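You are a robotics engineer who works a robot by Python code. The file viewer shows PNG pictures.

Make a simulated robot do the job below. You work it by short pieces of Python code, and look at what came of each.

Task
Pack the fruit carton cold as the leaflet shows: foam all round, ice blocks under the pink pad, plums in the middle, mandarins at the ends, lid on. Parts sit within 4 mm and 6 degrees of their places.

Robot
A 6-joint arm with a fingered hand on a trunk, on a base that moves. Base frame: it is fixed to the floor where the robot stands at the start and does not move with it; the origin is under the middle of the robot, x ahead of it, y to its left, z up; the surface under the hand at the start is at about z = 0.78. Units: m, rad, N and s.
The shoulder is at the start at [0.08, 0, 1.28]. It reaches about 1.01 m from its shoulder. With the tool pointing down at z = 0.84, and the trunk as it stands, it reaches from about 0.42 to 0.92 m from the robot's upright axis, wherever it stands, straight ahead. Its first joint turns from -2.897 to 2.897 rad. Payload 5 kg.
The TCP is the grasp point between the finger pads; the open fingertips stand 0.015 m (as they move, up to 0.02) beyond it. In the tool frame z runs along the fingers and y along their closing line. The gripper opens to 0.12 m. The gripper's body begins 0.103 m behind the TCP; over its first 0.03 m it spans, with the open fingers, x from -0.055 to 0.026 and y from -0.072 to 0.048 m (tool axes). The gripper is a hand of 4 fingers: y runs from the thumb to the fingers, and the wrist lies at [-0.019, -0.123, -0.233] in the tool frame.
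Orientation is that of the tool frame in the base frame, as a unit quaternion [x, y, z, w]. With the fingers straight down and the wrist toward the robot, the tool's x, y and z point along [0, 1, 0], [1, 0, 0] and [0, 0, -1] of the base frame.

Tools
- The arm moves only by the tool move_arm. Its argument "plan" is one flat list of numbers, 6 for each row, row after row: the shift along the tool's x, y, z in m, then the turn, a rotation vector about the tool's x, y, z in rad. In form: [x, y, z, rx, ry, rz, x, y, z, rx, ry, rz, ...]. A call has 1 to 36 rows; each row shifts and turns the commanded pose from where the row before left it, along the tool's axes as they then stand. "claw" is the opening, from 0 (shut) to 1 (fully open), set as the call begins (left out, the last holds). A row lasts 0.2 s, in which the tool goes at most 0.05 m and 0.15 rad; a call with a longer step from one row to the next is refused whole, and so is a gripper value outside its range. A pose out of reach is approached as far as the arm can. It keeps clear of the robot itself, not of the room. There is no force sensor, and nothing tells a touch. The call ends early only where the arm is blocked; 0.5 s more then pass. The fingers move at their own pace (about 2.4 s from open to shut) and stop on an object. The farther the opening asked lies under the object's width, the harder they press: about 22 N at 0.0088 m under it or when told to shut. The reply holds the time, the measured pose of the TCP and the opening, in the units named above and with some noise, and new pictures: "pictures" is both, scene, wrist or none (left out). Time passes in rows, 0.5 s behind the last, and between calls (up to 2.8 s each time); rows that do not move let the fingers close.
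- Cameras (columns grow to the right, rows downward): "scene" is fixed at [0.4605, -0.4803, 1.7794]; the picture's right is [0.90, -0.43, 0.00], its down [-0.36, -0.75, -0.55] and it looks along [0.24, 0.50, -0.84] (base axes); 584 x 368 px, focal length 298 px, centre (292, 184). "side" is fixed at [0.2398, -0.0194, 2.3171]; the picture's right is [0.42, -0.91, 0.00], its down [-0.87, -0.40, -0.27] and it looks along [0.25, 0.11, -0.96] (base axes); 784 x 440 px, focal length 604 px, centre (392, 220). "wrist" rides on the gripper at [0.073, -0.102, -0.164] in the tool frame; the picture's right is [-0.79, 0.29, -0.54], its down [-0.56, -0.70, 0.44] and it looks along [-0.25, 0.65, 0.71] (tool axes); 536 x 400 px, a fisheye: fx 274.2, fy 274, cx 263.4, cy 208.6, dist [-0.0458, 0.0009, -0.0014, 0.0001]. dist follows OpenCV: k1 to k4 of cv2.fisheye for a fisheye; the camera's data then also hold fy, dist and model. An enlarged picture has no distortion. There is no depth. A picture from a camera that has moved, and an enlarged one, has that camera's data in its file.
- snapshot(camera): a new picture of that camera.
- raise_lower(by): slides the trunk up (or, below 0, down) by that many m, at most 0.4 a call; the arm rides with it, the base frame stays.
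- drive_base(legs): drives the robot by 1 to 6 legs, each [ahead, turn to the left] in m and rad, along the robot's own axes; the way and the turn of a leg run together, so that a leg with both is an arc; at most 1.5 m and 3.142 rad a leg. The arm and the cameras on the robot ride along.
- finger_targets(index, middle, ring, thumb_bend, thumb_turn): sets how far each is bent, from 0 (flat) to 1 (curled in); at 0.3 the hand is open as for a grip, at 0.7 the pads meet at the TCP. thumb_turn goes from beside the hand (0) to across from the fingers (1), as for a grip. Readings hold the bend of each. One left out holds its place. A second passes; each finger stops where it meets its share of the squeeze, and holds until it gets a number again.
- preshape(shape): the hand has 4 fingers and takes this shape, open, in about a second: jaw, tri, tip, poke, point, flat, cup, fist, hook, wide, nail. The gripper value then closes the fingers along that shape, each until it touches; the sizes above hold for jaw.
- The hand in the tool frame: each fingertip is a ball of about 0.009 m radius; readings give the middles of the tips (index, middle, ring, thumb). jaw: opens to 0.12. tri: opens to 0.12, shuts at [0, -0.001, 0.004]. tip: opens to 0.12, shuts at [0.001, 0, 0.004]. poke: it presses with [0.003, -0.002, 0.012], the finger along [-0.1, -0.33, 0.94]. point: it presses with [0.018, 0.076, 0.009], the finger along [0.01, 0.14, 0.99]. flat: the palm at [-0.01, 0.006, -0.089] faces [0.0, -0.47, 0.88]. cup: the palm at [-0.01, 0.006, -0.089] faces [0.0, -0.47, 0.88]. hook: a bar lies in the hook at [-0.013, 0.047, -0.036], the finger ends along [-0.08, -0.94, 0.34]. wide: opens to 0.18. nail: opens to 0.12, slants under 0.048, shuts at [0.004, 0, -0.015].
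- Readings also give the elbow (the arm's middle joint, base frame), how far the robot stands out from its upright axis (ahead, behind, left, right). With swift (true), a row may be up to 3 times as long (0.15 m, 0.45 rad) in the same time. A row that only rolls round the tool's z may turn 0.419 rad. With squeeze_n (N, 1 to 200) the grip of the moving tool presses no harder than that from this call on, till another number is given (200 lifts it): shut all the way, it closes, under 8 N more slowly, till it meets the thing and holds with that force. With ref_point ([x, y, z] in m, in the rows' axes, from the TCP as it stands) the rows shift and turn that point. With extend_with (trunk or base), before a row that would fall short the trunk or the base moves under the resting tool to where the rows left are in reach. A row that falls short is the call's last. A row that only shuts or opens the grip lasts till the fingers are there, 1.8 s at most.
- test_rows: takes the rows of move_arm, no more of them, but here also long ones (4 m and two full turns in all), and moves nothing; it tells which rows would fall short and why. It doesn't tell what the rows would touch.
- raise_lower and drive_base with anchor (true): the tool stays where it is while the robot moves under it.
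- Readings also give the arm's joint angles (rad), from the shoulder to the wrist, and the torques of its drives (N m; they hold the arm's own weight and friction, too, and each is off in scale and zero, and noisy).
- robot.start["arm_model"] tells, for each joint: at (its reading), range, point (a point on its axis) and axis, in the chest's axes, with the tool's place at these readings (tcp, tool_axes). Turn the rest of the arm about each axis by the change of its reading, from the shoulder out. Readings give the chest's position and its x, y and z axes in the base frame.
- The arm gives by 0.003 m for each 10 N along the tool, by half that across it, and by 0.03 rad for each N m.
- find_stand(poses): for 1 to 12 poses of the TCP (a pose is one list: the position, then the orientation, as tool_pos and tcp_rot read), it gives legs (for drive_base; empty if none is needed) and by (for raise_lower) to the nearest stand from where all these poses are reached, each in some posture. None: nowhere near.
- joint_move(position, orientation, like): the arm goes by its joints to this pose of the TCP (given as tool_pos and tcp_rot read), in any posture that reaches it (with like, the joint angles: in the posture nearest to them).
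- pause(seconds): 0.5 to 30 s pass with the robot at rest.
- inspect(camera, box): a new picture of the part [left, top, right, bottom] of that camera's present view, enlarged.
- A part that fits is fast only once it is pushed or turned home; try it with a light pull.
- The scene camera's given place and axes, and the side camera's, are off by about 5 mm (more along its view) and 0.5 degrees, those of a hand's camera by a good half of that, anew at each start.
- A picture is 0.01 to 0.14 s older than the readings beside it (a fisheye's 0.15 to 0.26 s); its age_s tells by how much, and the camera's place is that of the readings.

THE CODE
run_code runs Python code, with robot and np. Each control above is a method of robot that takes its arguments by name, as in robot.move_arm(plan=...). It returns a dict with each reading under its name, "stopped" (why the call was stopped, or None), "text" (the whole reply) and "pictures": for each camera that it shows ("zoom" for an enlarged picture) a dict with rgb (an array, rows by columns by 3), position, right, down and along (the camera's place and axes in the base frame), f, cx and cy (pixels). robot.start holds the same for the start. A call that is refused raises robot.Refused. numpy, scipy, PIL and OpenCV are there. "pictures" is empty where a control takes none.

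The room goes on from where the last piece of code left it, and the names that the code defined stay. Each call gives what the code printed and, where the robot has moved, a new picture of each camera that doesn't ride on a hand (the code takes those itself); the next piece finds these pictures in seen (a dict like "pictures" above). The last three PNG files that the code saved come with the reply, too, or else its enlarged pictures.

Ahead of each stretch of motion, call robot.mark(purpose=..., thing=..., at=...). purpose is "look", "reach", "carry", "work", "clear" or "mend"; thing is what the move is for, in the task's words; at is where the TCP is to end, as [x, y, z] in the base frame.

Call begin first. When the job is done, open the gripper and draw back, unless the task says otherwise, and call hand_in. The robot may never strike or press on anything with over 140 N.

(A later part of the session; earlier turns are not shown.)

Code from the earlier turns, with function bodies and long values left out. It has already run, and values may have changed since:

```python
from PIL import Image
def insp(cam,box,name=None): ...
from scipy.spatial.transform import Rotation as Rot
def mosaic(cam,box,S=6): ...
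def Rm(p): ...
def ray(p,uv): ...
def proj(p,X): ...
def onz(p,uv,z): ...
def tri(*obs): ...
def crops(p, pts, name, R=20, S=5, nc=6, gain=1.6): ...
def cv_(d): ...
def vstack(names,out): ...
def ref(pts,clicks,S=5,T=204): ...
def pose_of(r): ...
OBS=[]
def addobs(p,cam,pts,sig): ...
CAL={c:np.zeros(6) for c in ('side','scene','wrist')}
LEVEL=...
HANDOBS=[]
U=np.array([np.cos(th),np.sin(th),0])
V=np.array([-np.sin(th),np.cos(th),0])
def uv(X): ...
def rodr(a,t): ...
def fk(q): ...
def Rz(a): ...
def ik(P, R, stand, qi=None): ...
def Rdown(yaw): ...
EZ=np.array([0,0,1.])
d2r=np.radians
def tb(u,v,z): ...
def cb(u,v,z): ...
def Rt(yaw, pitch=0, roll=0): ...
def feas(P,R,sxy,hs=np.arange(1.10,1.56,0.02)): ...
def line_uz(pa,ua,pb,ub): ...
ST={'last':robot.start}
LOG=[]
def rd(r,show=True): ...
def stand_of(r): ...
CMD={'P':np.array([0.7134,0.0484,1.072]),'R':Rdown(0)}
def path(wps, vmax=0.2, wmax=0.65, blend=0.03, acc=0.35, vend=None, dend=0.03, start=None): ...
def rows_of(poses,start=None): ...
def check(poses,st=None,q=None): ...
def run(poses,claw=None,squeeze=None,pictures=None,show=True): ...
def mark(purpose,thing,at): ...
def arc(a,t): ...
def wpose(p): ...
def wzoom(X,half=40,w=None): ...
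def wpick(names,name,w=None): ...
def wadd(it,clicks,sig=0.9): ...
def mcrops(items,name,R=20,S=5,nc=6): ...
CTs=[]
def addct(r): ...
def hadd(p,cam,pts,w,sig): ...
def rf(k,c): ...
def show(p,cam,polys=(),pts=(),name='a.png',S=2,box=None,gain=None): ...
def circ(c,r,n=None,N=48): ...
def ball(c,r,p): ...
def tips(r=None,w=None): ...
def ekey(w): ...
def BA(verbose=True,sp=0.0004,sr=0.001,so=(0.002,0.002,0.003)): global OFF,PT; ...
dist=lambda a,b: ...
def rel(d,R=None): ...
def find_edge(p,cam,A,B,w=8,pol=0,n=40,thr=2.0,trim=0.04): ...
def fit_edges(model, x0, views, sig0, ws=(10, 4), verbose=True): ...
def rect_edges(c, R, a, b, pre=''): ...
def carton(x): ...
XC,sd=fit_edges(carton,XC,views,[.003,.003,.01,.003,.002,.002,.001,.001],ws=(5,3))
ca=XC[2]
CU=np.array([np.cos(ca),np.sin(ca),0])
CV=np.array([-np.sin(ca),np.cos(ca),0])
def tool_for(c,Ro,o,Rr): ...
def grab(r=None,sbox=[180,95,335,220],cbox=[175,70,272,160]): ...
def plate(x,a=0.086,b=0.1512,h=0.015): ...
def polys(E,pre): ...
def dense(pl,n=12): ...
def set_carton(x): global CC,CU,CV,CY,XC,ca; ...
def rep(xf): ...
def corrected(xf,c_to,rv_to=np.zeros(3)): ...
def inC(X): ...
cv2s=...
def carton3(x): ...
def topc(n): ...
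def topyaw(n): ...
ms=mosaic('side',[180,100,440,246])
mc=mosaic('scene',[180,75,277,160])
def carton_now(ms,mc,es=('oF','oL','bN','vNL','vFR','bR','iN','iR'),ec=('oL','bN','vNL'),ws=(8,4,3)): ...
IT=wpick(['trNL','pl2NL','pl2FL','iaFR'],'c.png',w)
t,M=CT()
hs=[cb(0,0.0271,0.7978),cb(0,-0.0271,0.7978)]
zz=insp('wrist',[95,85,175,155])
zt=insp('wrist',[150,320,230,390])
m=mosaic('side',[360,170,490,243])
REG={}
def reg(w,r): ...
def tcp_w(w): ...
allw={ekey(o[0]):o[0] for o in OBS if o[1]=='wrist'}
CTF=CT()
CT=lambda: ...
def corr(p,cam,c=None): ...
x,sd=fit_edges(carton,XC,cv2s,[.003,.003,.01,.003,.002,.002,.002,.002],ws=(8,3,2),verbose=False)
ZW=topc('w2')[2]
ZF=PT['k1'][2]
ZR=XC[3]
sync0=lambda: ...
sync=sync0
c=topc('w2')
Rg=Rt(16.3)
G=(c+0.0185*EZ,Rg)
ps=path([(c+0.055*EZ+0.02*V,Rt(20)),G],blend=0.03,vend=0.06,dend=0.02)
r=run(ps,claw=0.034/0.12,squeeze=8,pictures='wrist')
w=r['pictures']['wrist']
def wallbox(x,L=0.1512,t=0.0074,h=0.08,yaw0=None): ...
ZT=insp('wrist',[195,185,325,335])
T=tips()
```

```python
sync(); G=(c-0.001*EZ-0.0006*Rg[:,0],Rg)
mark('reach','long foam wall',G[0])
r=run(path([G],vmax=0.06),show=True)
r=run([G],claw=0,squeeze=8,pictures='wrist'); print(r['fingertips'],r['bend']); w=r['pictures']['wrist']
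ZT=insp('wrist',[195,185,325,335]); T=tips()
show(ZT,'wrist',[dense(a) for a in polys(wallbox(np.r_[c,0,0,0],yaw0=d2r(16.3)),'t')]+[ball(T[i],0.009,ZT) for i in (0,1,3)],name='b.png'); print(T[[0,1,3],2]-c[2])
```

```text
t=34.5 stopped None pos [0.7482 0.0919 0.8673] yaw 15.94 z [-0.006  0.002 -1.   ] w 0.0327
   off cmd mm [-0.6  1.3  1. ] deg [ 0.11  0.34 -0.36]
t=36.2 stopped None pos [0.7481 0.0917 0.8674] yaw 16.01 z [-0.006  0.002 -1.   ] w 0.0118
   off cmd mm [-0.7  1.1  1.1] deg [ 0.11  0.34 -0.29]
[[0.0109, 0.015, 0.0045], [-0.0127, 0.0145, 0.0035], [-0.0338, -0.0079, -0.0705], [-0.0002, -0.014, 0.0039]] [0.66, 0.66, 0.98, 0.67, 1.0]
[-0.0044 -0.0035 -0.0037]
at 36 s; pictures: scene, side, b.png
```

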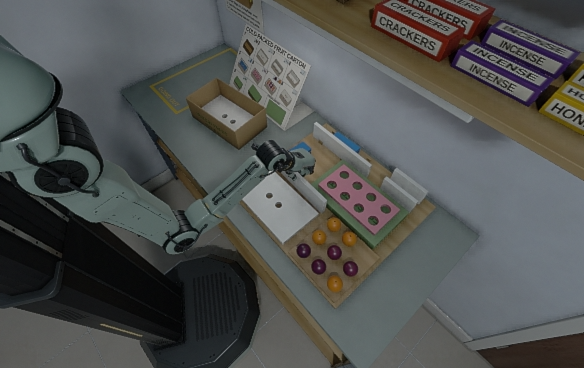

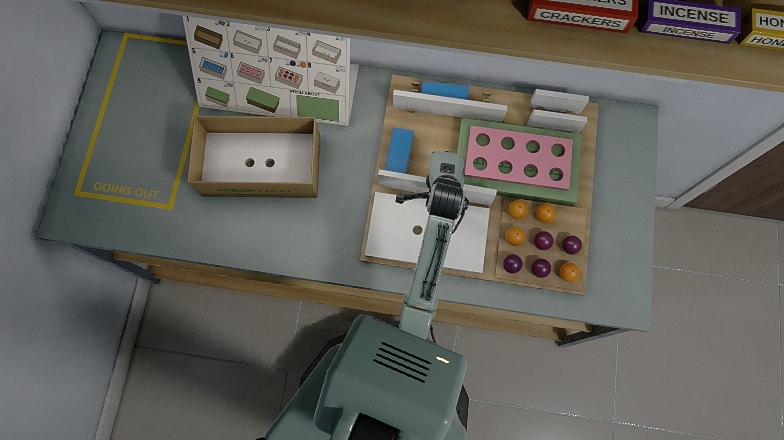

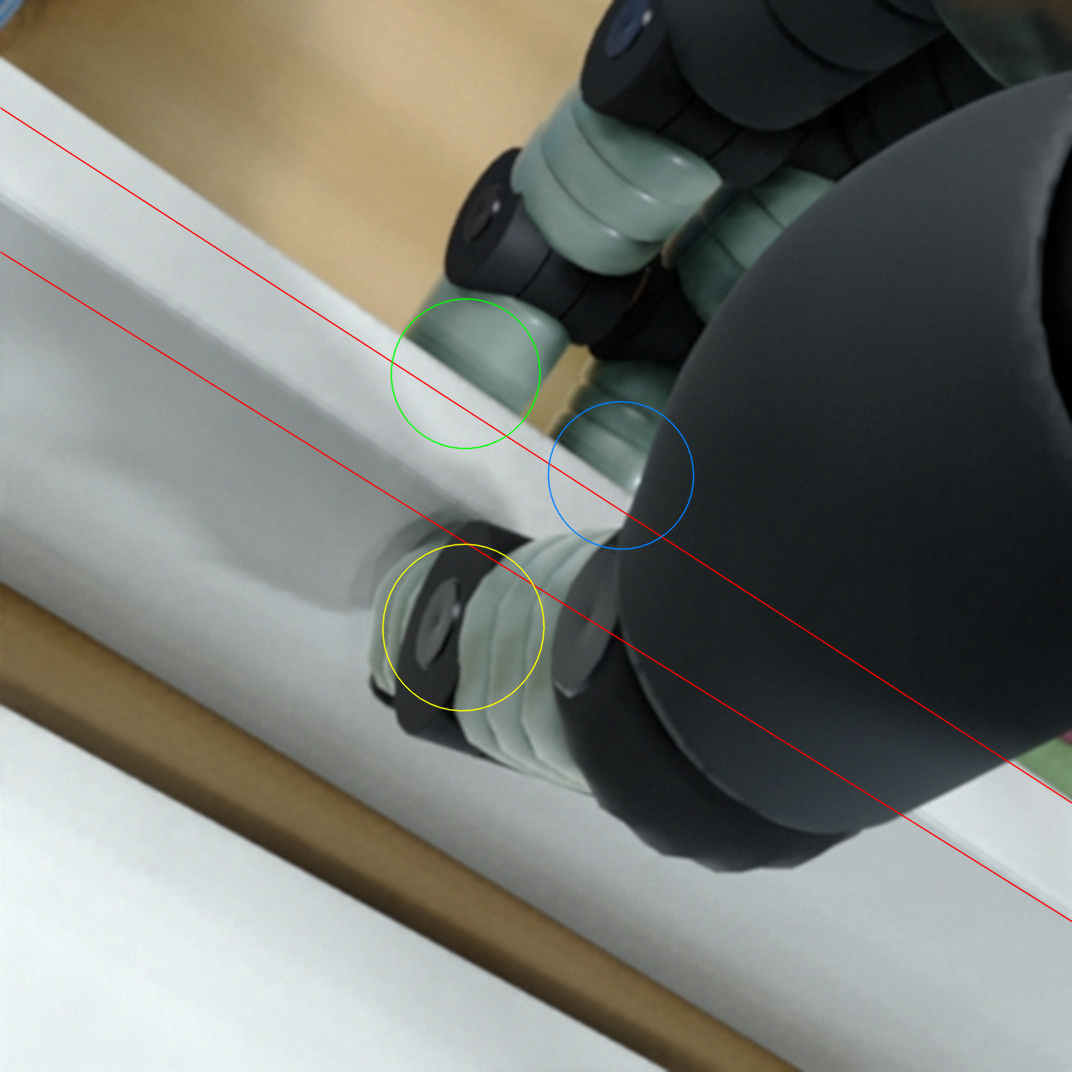

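```python
ms=mosaic('side',[370,155,500,228]); mc=mosaic('scene',[255,135,352,220])
y16=d2r(16.3); mdl=lambda x:wallbox(x,yaw0=y16)
x0=np.r_[c+0.001*U,0,0,d2r(-3)]
xf,sd=fit_edges(mdl,x0,[(ms,'side',dict(tF=0,tN=0,tL=0,tR=0,vNL=0,vNR=0),0.6),(mc,'scene',dict(tF=0,tN=0,tR=0,vFR=0,bN=0),0.5)],[.003,.003,.002,.05,.05,.05],ws=(9,4,3)); print(xf,np.degrees(xf[3:]),sd)
E=mdl(xf); pl=[np.array(v) for v in E.values()]
show(ms,'side',pl,name='a.png',S=1.5); show(mc,'scene',pl,name='b.png',S=1.5,box=[0,0,584,520])
```

```text
si:tF(n27 -0.2/0.2) si:tN(n32 -0.4/0.4) si:tL(n40 -0.2/0.2) si:tR(n40 0.1/0.2) si:vNL(n40 0.3/0.6) si:vNR(n40 -0.2/0.2) sc:tF(n22 -0.3/0.8) sc:tN(n24 0.1/0.5) sc:tR(n40 0.2/0.3) sc:vFR(n40 -0.7/0.4) sc:bN(n33 -0.2/0.2)
[ 0.7513  0.0916  0.8678 -0.0069  0.0307 -0.0289] [-0.3956  1.7612 -1.6554] [0.0001 0.0001 0.0004 0.0019 0.002  0.0009]
at 36 s; pictures: a.png, b.png
```

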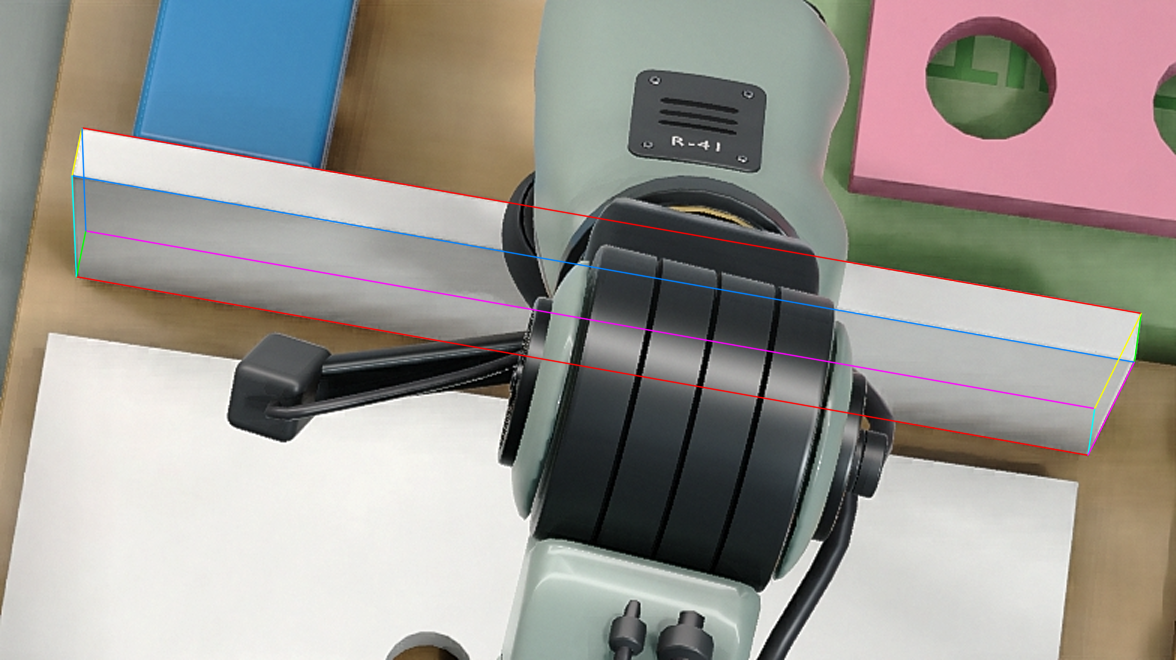

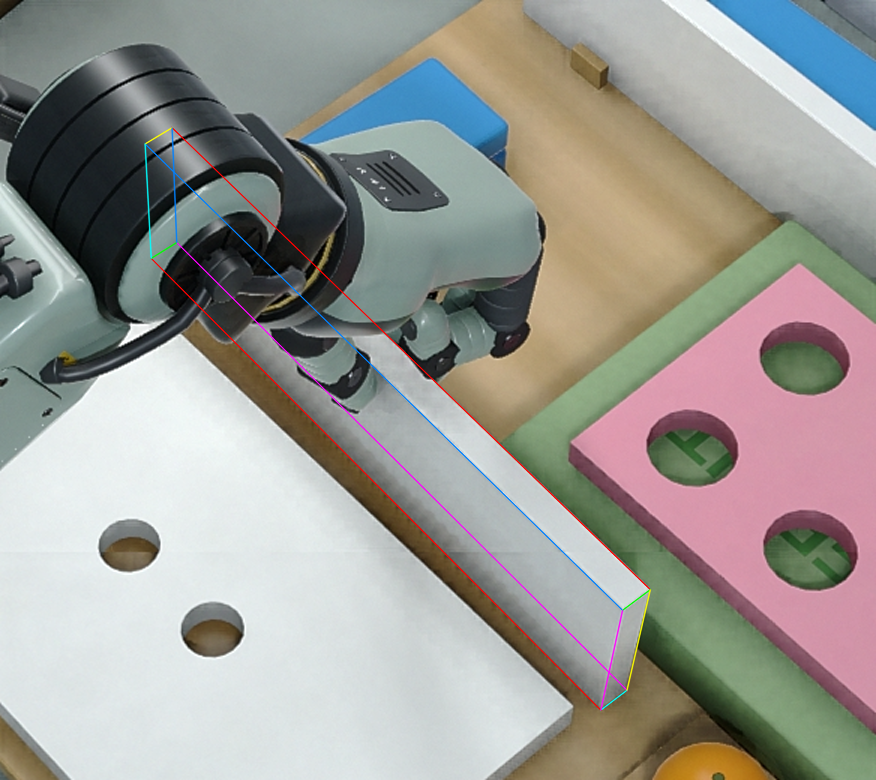

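```python
def hold(xf,yaw0):
    P,R=pose_of(ST['last']); Ro=Rot.from_rotvec(xf[3:6]).as_matrix()@Rz(yaw0)
    return R.T@(xf[:3]-P),R.T@Ro
sync(); HO=hold(xf,y16); P0,R0g=CMD['P'].copy(),CMD['R'].copy()
H=tool_for(cb(0.038,0,0.984),Rz(ca-d2r(12)),*HO)
mark('carry','long foam wall',H[0])
ps=path([(P0+0.06*EZ,R0g),(tb(.755,-0.01,0.992),R0g),(H[0]+0.008*EZ-0.04*V,H[1]),H],vmax=0.18,blend=0.03,acc=0.25); ps.append(ps[-1]); check(ps)
r=run(ps,pictures='wrist'); print(r['fingertips'])
ms,mc,w=grab(sbox=[180,85,310,231],cbox=[178,60,275,182])
def predict(HO,yaw0=None):
    P,R=pose_of(ST['last']); return np.r_[P+R@HO[0],Rot.from_matrix(R@HO[1]@Rz(ca if yaw0 is None else yaw0).T).as_rotvec()]
xp=predict(HO); pl=[np.array(v) for v in wallbox(xp).values()]
show(ms,'side',pl,name='a.png',S=1.3); show(mc,'scene',pl,name='b.png',S=1.5,box=[0,0,584,560]); show(w,'wrist',[dense(a) for a in pl],name='c.png',S=1.5)
```

```text
rows 20 max err 0.0000 min elbow bend 1.28 min j6 -1.71 elbow z min 0.99 max dq 0.11
t=41.0 stopped None pos [0.6549 0.5637 0.9802] yaw 13.81 z [ 0.0218  0.0083 -0.9997] w 0.0118
   off cmd mm [-1.2 -1.6 -3.3] deg [ 0.05  0.19 -0.02]
[[0.0109, 0.015, 0.0045], [-0.0127, 0.0145, 0.0035], [-0.0334, -0.0053, -0.078], [0.0002, -0.0135, 0.0041]]
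at 41 s; pictures: scene, side, a.png, b.png, c.png
```

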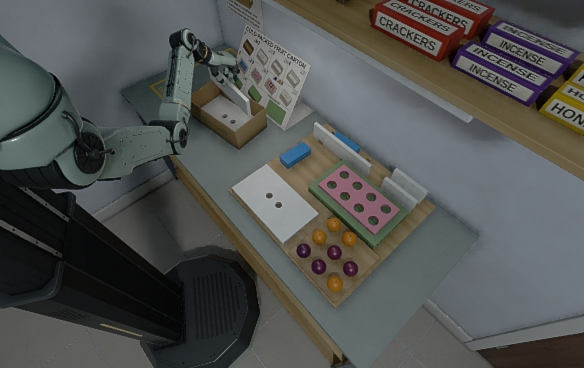

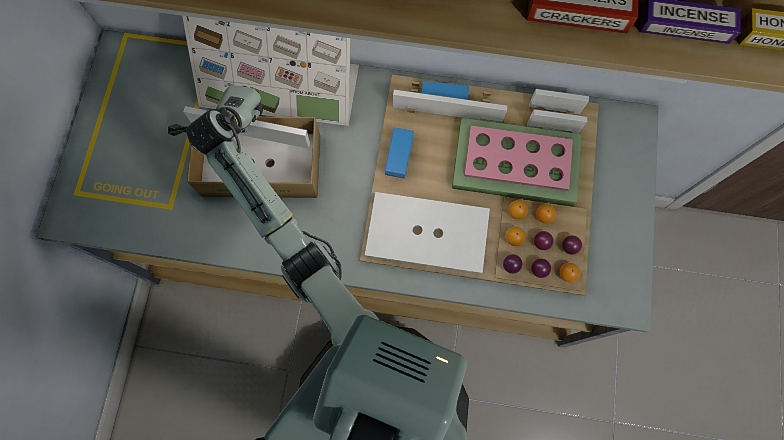

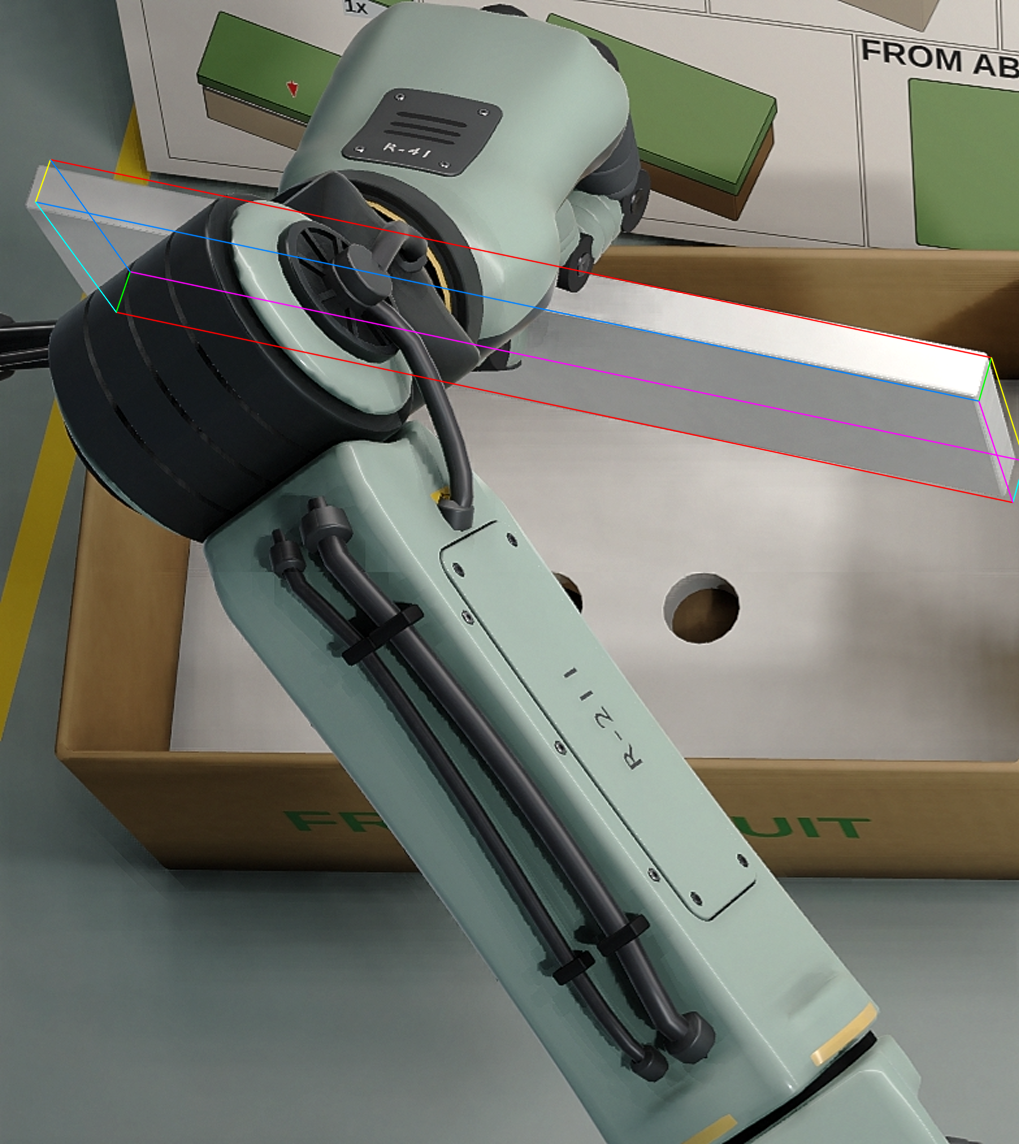

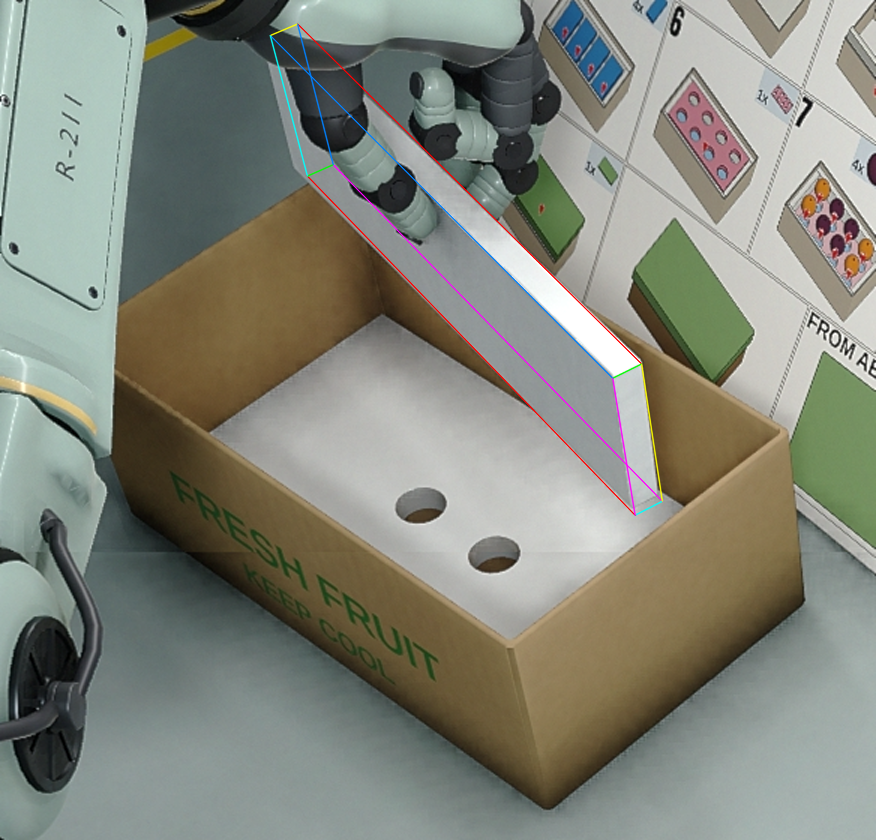

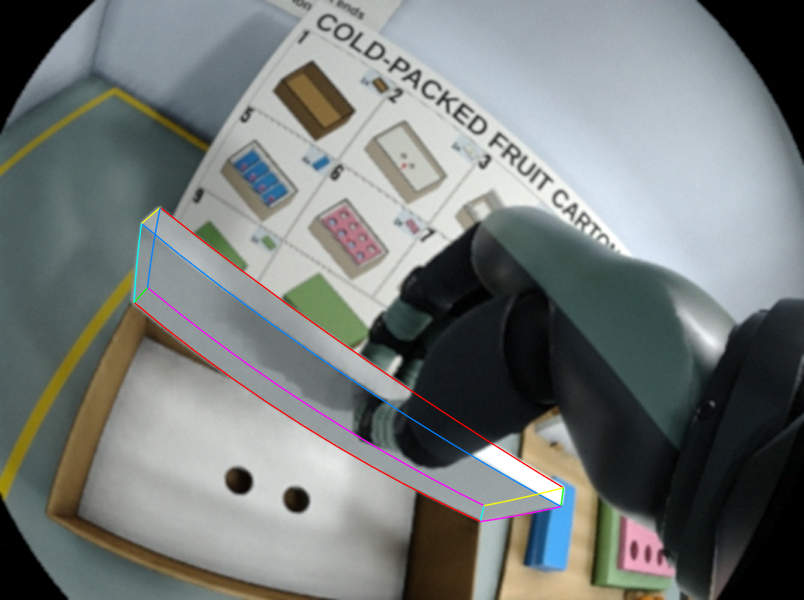

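```python
ms=mosaic('side',[180,85,330,158])
WV=lambda ms,mc:[(ms,'side',dict(tF=0,tL=0,vNL=0,bN=0,vFR=0,bR=0),0.6),(mc,'scene',dict(tF=0,vFR=0,bN=0,vNL=0,bR=0,tN=0),0.5)]
xf,sd=fit_edges(wallbox,xp,WV(ms,mc),[.003,.003,.002,.05,.05,.05],ws=(12,5,3)); rep(xf); rep(xp); print(sd)
def corners(E,pre='b'):
    for k,n in (('FL','F'),('FR','R'),('NR','N'),('NL','L')): print(pre,k,np.round(inC(E[pre+n][0]),1),end='  ')
    print()
corners(wallbox(xf)); pl=[np.array(v) for v in wallbox(xf).values()]
show(ms,'side',pl,name='a.png',S=1.5,box=[0,0,900,440]); show(mc,'scene',pl,name='b.png',S=2,box=[150,0,584,400])
LL=insp('wrist',[130,80,205,155]); Image.fromarray(LL['rgb']).resize((1072,1072),Image.LANCZOS).save('c.png')
```

```text
si:tF(n24 0.0/0.3) si:tL(n40 -1.3/0.2) si:vNL(n33 0.6/0.8) si:bN(n27 -0.4/0.3) si:vFR(n40 0.1/1.1) si:bR(n40 -1.1/0.1) sc:tF(n32 -0.4/0.3) sc:vFR(n40 0.4/0.6) sc:bN(n39 -0.1/0.2) sc:vNL(n32 -1.0/0.3) sc:bR(n33 -0.7/0.1) sc:tN(n24 0.2/0.5)
centre in carton axes mm 34.8 1.3 z 0.9834 tilts about far/left axis, yaw (deg) 0.11 0.23 -11.27
centre in carton axes mm 36.2 -1.0 z 0.9807 tilts about far/left axis, yaw (deg) 0.11 0.17 -12.02
[0.0001 0.0002 0.0003 0.0017 0.0016 0.0006]
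b FL [ 71.3 148.3 903.6]  b FR [  12.2 -148.3  903.1]  b NR [  -2.3 -145.4  903.2]  b NL [ 56.8 151.2 903.6]
at 41 s; pictures: a.png, b.png, c.png
```

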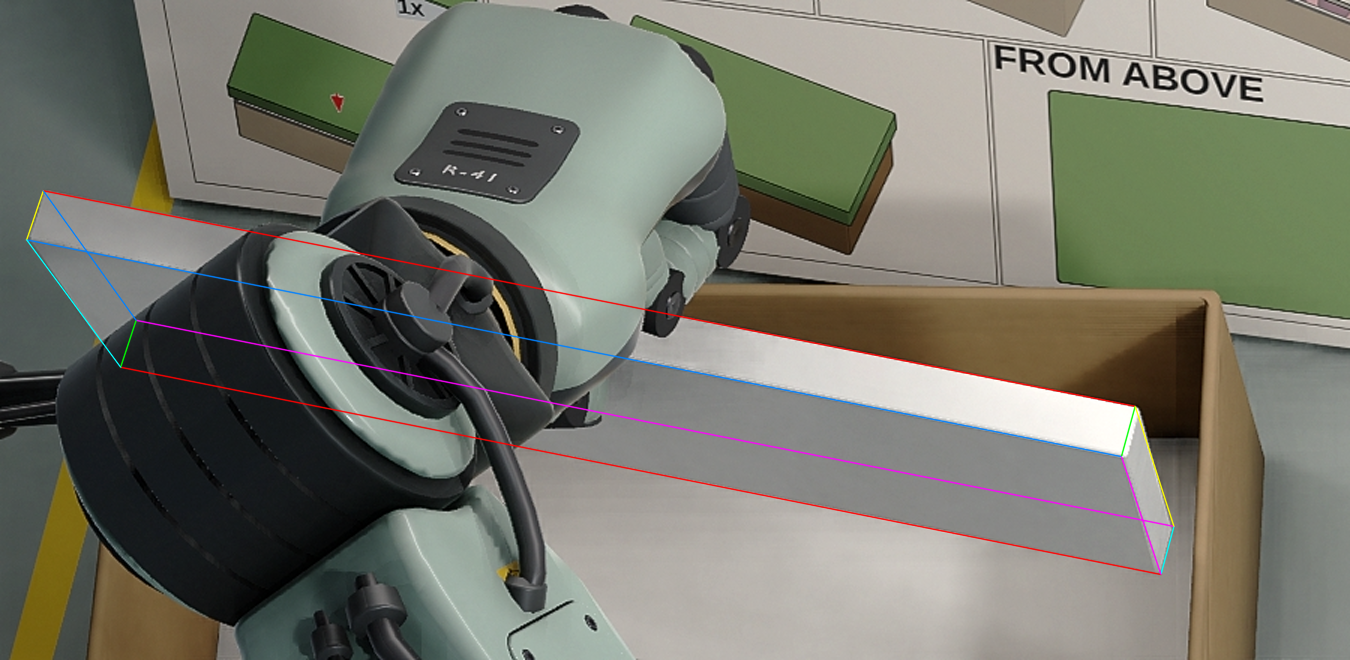

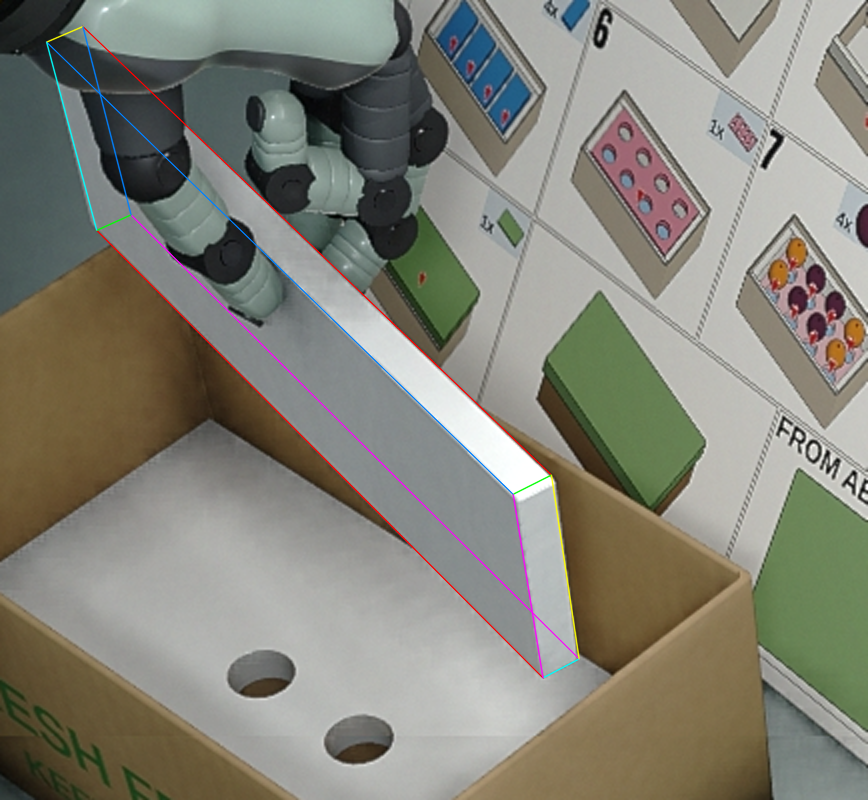

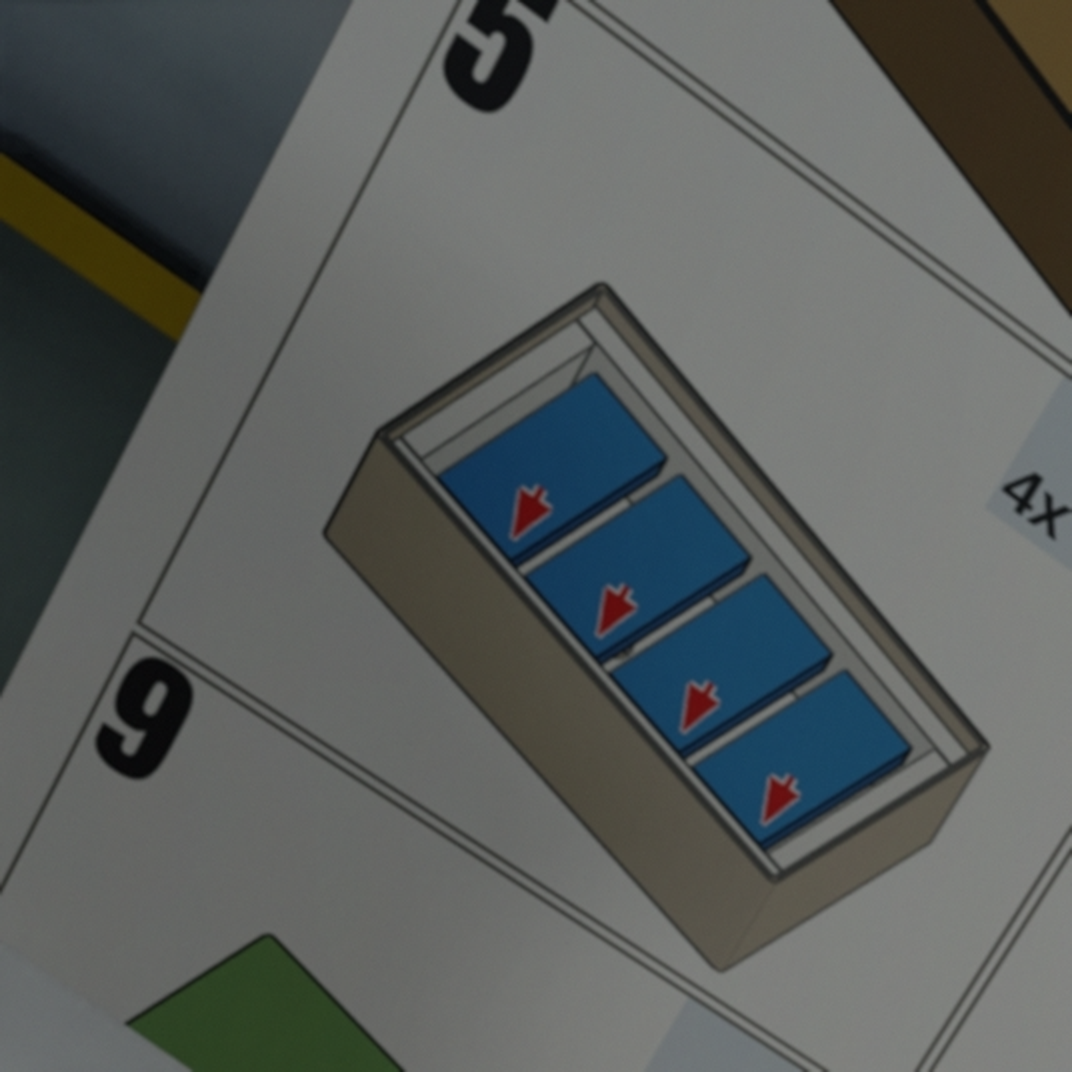

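```python
g1=corrected(xf,cb(0.036,0,0.975),np.array([0,0,d2r(-11.3)])); g2=corrected(xf,cb(0.038,0,0.955),np.array([0,0,d2r(-11.0)])); g3=corrected(xf,cb(0.0775,0,0.9085))
mark('carry','long foam wall',g3[0])
ps=path([g1,g2,g3],vmax=0.06,wmax=0.25,blend=0.006); ps.append(ps[-1]); check(ps)
HO=hold(xf,ca)
r=run(ps,pictures='wrist'); print(r['fingertips'],r['joint torques'])
ms,mc,w=grab(sbox=[180,95,330,220],cbox=[178,60,275,182])
xp=predict(HO)
xf,sd=fit_edges(wallbox,xp,[(ms,'side',dict(tF=0,tL=0,tR=0,bN=0,tN=0,vNL=0),0.6),(mc,'scene',dict(tF=0,bN=0,vNL=0,tN=0,tR=0),0.5)],[.002,.002,.002,.03,.03,.03],ws=(6,4,3)); rep(xf); rep(xp); corners(wallbox(xf))
carton_now(ms,mc,es=('oL','bN','vNL','vFR','bR','iN','iR'),ec=('oL','bN','vNL','bR','vFR'),ws=(5,3))
pl=[np.array(v) for v in wallbox(xf).values()]
show(ms,'side',pl,name='a.png',S=1.5,box=[0,0,900,650]); show(mc,'scene',pl,name='b.png',S=2,box=[0,60,584,560]); show(w,'wrist',[dense(a) for a in pl],name='c.png',S=1.5)
```

```text
rows 10 max err 0.0000 min elbow bend 1.02 min j6 -1.49 elbow z min 1.11 max dq 0.05
t=43.1 stopped None pos [0.6953 0.5816 0.9077] yaw 25.42 z [ 0.0304  0.0068 -0.9995] w 0.0119
   off cmd mm [-0.1 -0.3 -0.9] deg [-0.35 -0.16  0.31]
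[[0.0109, 0.015, 0.0045], [-0.0127, 0.0145, 0.0035], [-0.0334, -0.0053, -0.078], [-0.0016, -0.014, 0.0027]] [0.63, 20.13, -1.43, 8.65, -0.53, 0.72, 0.17]
si:tF(n27 -0.2/0.3) si:tL(n40 -0.2/0.3) si:tR(n35 -0.2/0.3) si:bN(n25 -0.2/0.6) si:tN(n26 -0.4/0.4) si:vNL(n26 0.4/0.2) sc:tF(n30 -0.2/0.2) sc:bN(n35 -0.2/0.1) sc:vNL(n40 -0.6/0.4) sc:tN(n35 0.1/0.4) sc:tR(n40 0.0/0.1)
centre in carton axes mm 78.4 -1.9 z 0.9098 tilts about far/left axis, yaw (deg) 0.63 -0.67 0.76
centre in carton axes mm 78.8 1.1 z 0.9109 tilts about far/left axis, yaw (deg) -0.47 -0.18 0.33
b FL [ 84.7 150.2 831.6]  b FR [  88.7 -152.1  828.3]  b NR [  73.9 -152.3  828.1]  b NL [ 69.9 150.  831.4]  
si:oL(n33 2.4/0.2) si:bN(n27 0.4/0.4) si:vNL(n39 0.2/0.1) si:vFR(n40 0.3/0.1) si:bR(n40 1.5/0.3) si:iN(n28 -0.6/0.6) si:iR(n40 0.7/0.8) sc:oL(n13 1.0/1.1) sc:bN(n36 0.2/0.2) sc:vNL(n8 0.9/1.3) sc:bR(n40 -0.1/0.1) sc:vFR(n38 -0.6/0.4)
carton moved mm [ 0.64 -0.98] deg -0.12
at 43 s; pictures: scene, side, a.png, b.png, c.png
```

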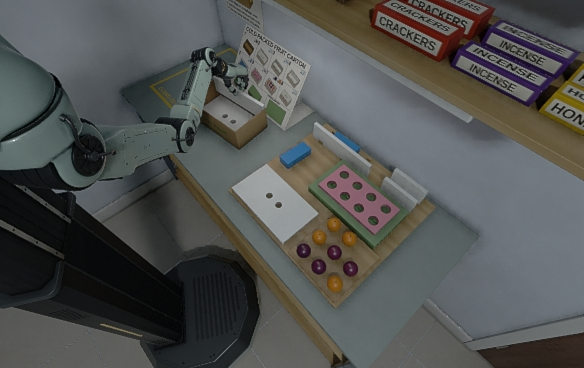

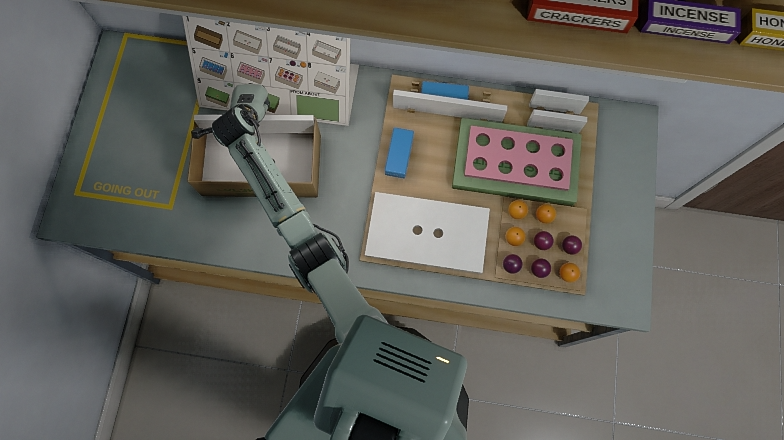

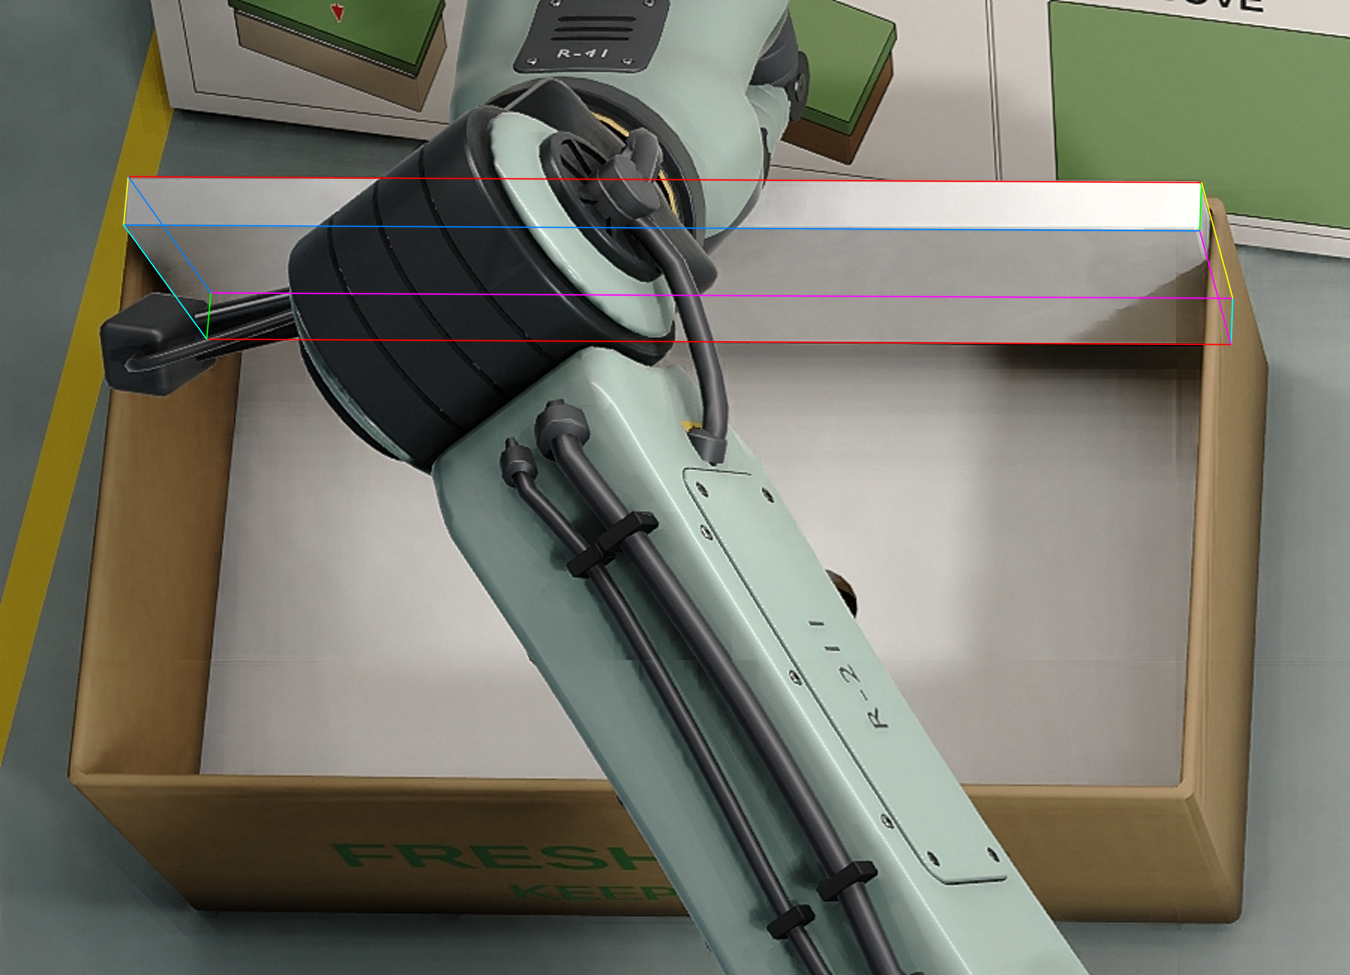

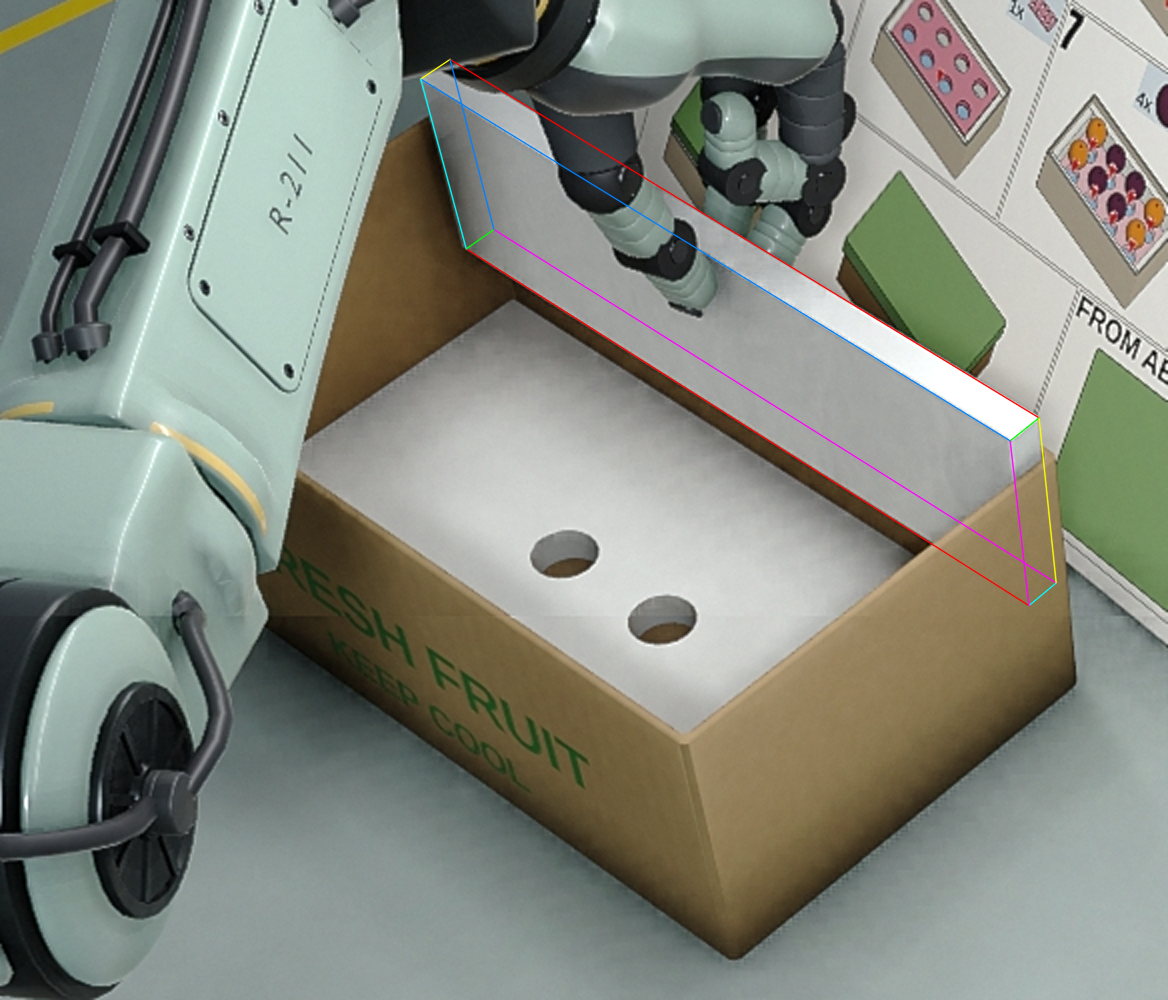

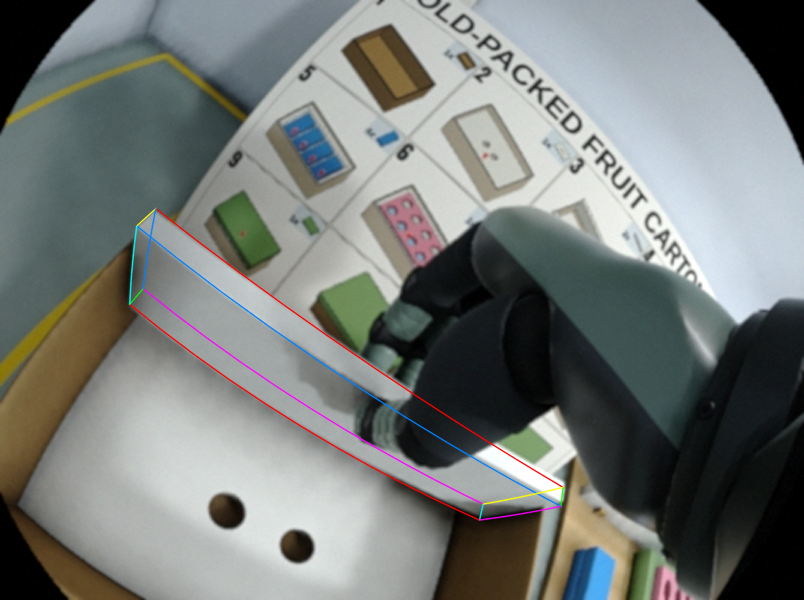

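```python
xf,sd=fit_edges(wallbox,xf,[(ms,'side',dict(tF=0,tL=0,tR=0,bN=0,tN=0,vNL=0),0.6),(mc,'scene',dict(tF=0,bN=0,vNL=0,tN=0,tR=0),0.5)],[.002,.002,.002,.03,.03,.03],ws=(4,3),verbose=False); rep(xf)
g=corrected(xf,cb(0.0797,-0.0003,xf[2]-0.0045),-d2r(0.4)*CV+d2r(0.2)*CU)
mark('carry','long foam wall',g[0])
ps=path([g],vmax=0.015,wmax=0.05); ps.append(ps[-1]); HO=hold(xf,ca)
r=run(ps,pictures='wrist'); print(r['fingertips'],r['joint torques'])
ms,mc,w=grab(sbox=[180,95,330,220],cbox=[178,60,275,182])
carton_now(ms,mc,es=('bN','vNL','vFR','bR','iN'),ec=('bN','bR','vFR'),ws=(5,3))
xf,sd=fit_edges(wallbox,predict(HO),[(ms,'side',dict(tF=0,tL=0,tR=0,bN=0,tN=0,vNL=0),0.6),(mc,'scene',dict(tF=0,bN=0,vNL=0,tN=0,tR=0),0.5)],[.002,.002,.002,.03,.03,.03],ws=(6,4,3)); rep(xf); corners(wallbox(xf)); corners(wallbox(xf),'t')
show(ms,'side',[np.array(v) for v in wallbox(xf).values()],name='a.png',S=1.5,box=[0,0,900,350])
```

```text
centre in carton axes mm 77.7 -0.8 z 0.9098 tilts about far/left axis, yaw (deg) 0.63 -0.67 0.89
t=44.1 stopped None pos [0.6963 0.5822 0.9052] yaw 24.35 z [ 0.0338  0.0044 -0.9994] w 0.0122
   off cmd mm [-0.7 -1.   1.1] deg [ 0.04 -0.42  0.11]
[[0.0113, 0.0141, 0.0039], [-0.012, 0.0146, 0.0031], [-0.0334, -0.0053, -0.078], [-0.0012, -0.0144, 0.004]] [0.54, 16.55, -1.62, 6.39, -0.22, 0.31, 0.14]
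si:bN(n28 0.0/0.4) si:vNL(n39 0.1/0.1) si:vFR(n39 -0.1/0.1) si:bR(n40 1.0/0.3) si:iN(n28 -0.7/0.4) sc:bN(n35 0.1/0.2) sc:bR(n40 -0.3/0.1) sc:vFR(n39 -0.8/0.4)
carton moved mm [ 0.56 -0.04] deg 0.06
si:tF(n26 -0.1/0.4) si:tL(n40 -0.1/0.3) si:tR(n24 -0.2/0.3) si:bN(n23 0.1/0.2) si:tN(n24 -0.2/0.3) si:vNL(n31 0.3/0.3) sc:tF(n31 -0.1/0.3) sc:bN(n35 -0.3/0.1) sc:vNL(n40 -0.4/0.4) sc:tN(n31 0.1/0.2) sc:tR(n40 0.0/0.1)
centre in carton axes mm 78.7 -0.0 z 0.9085 tilts about far/left axis, yaw (deg) -0.62 -1.66 0.06
b FL [ 88.3 150.3 827.2]  b FR [  88.6 -152.1  830.4]  b NR [  73.8 -152.1  830. ]  b NL [ 73.5 150.3 826.7]  
t FL [ 86.  151.2 907.1]  t FR [  86.3 -151.2  910.4]  t NR [  71.5 -151.2  909.9]  t NL [ 71.2 151.2 906.7]
at 44 s; pictures: scene, side, a.png
```

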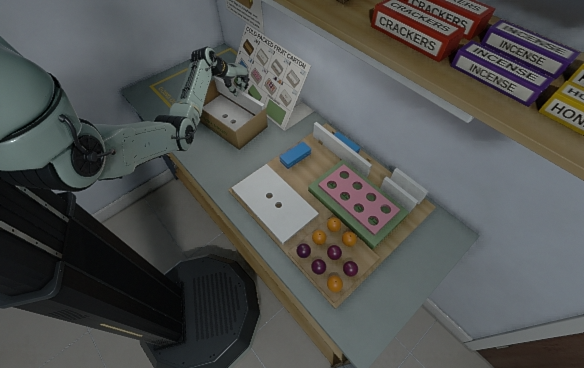

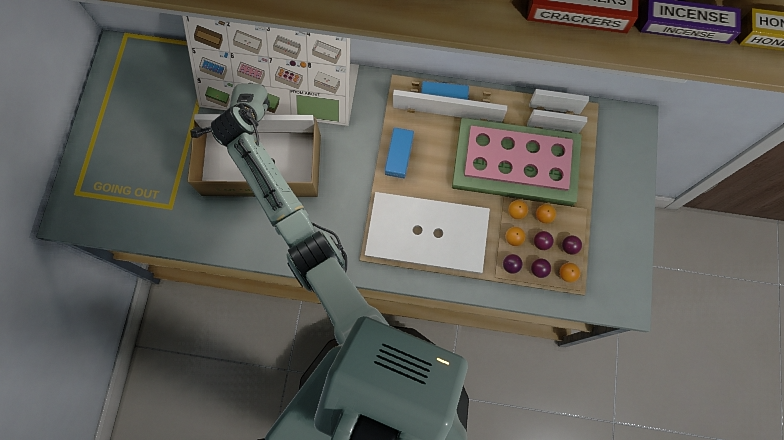

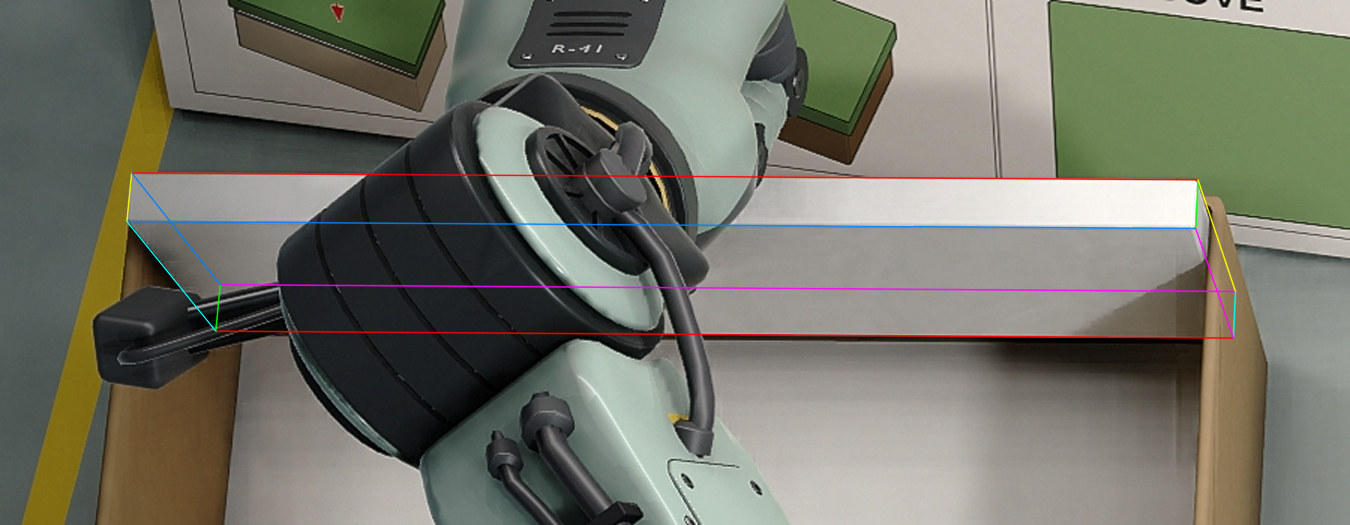

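```python
mark('clear','long foam wall',CMD['P']+0.002*EZ)
g=rel(0.0018*EZ)
r=run([g],show=False); r=run([g],claw=0.030/0.12,pictures='wrist'); print(r['fingertips'],r['joint torques'])
ms,mc,w=grab(sbox=[180,95,330,220],cbox=[178,60,275,182])
x0=np.r_[cb(0.0797,0,ZF+0.08),0,0,0]
pl=[np.array(v) for v in wallbox(x0).values()]
show(ms,'side',pl,name='a.png',S=1.5,box=[0,0,900,650]); show(mc,'scene',pl,name='b.png',S=2,box=[0,60,584,560])
```

```text
t=46.1 stopped None pos [0.6968 0.5821 0.9053] yaw 24.25 z [ 0.036   0.0005 -0.9994] w 0.0326
   off cmd mm [-0.2 -1.1 -0.6] deg [-0.18 -0.55  0.01]
[[0.0109, 0.0264, 0.0047], [-0.0109, 0.0289, 0.0043], [-0.0327, -0.0076, -0.0658], [-0.0004, -0.0253, 0.0042]] [-0.07, 17.96, -1.41, 7.35, -0.12, 0.45, 0.18]
at 46 s; pictures: scene, side, a.png, b.png
```

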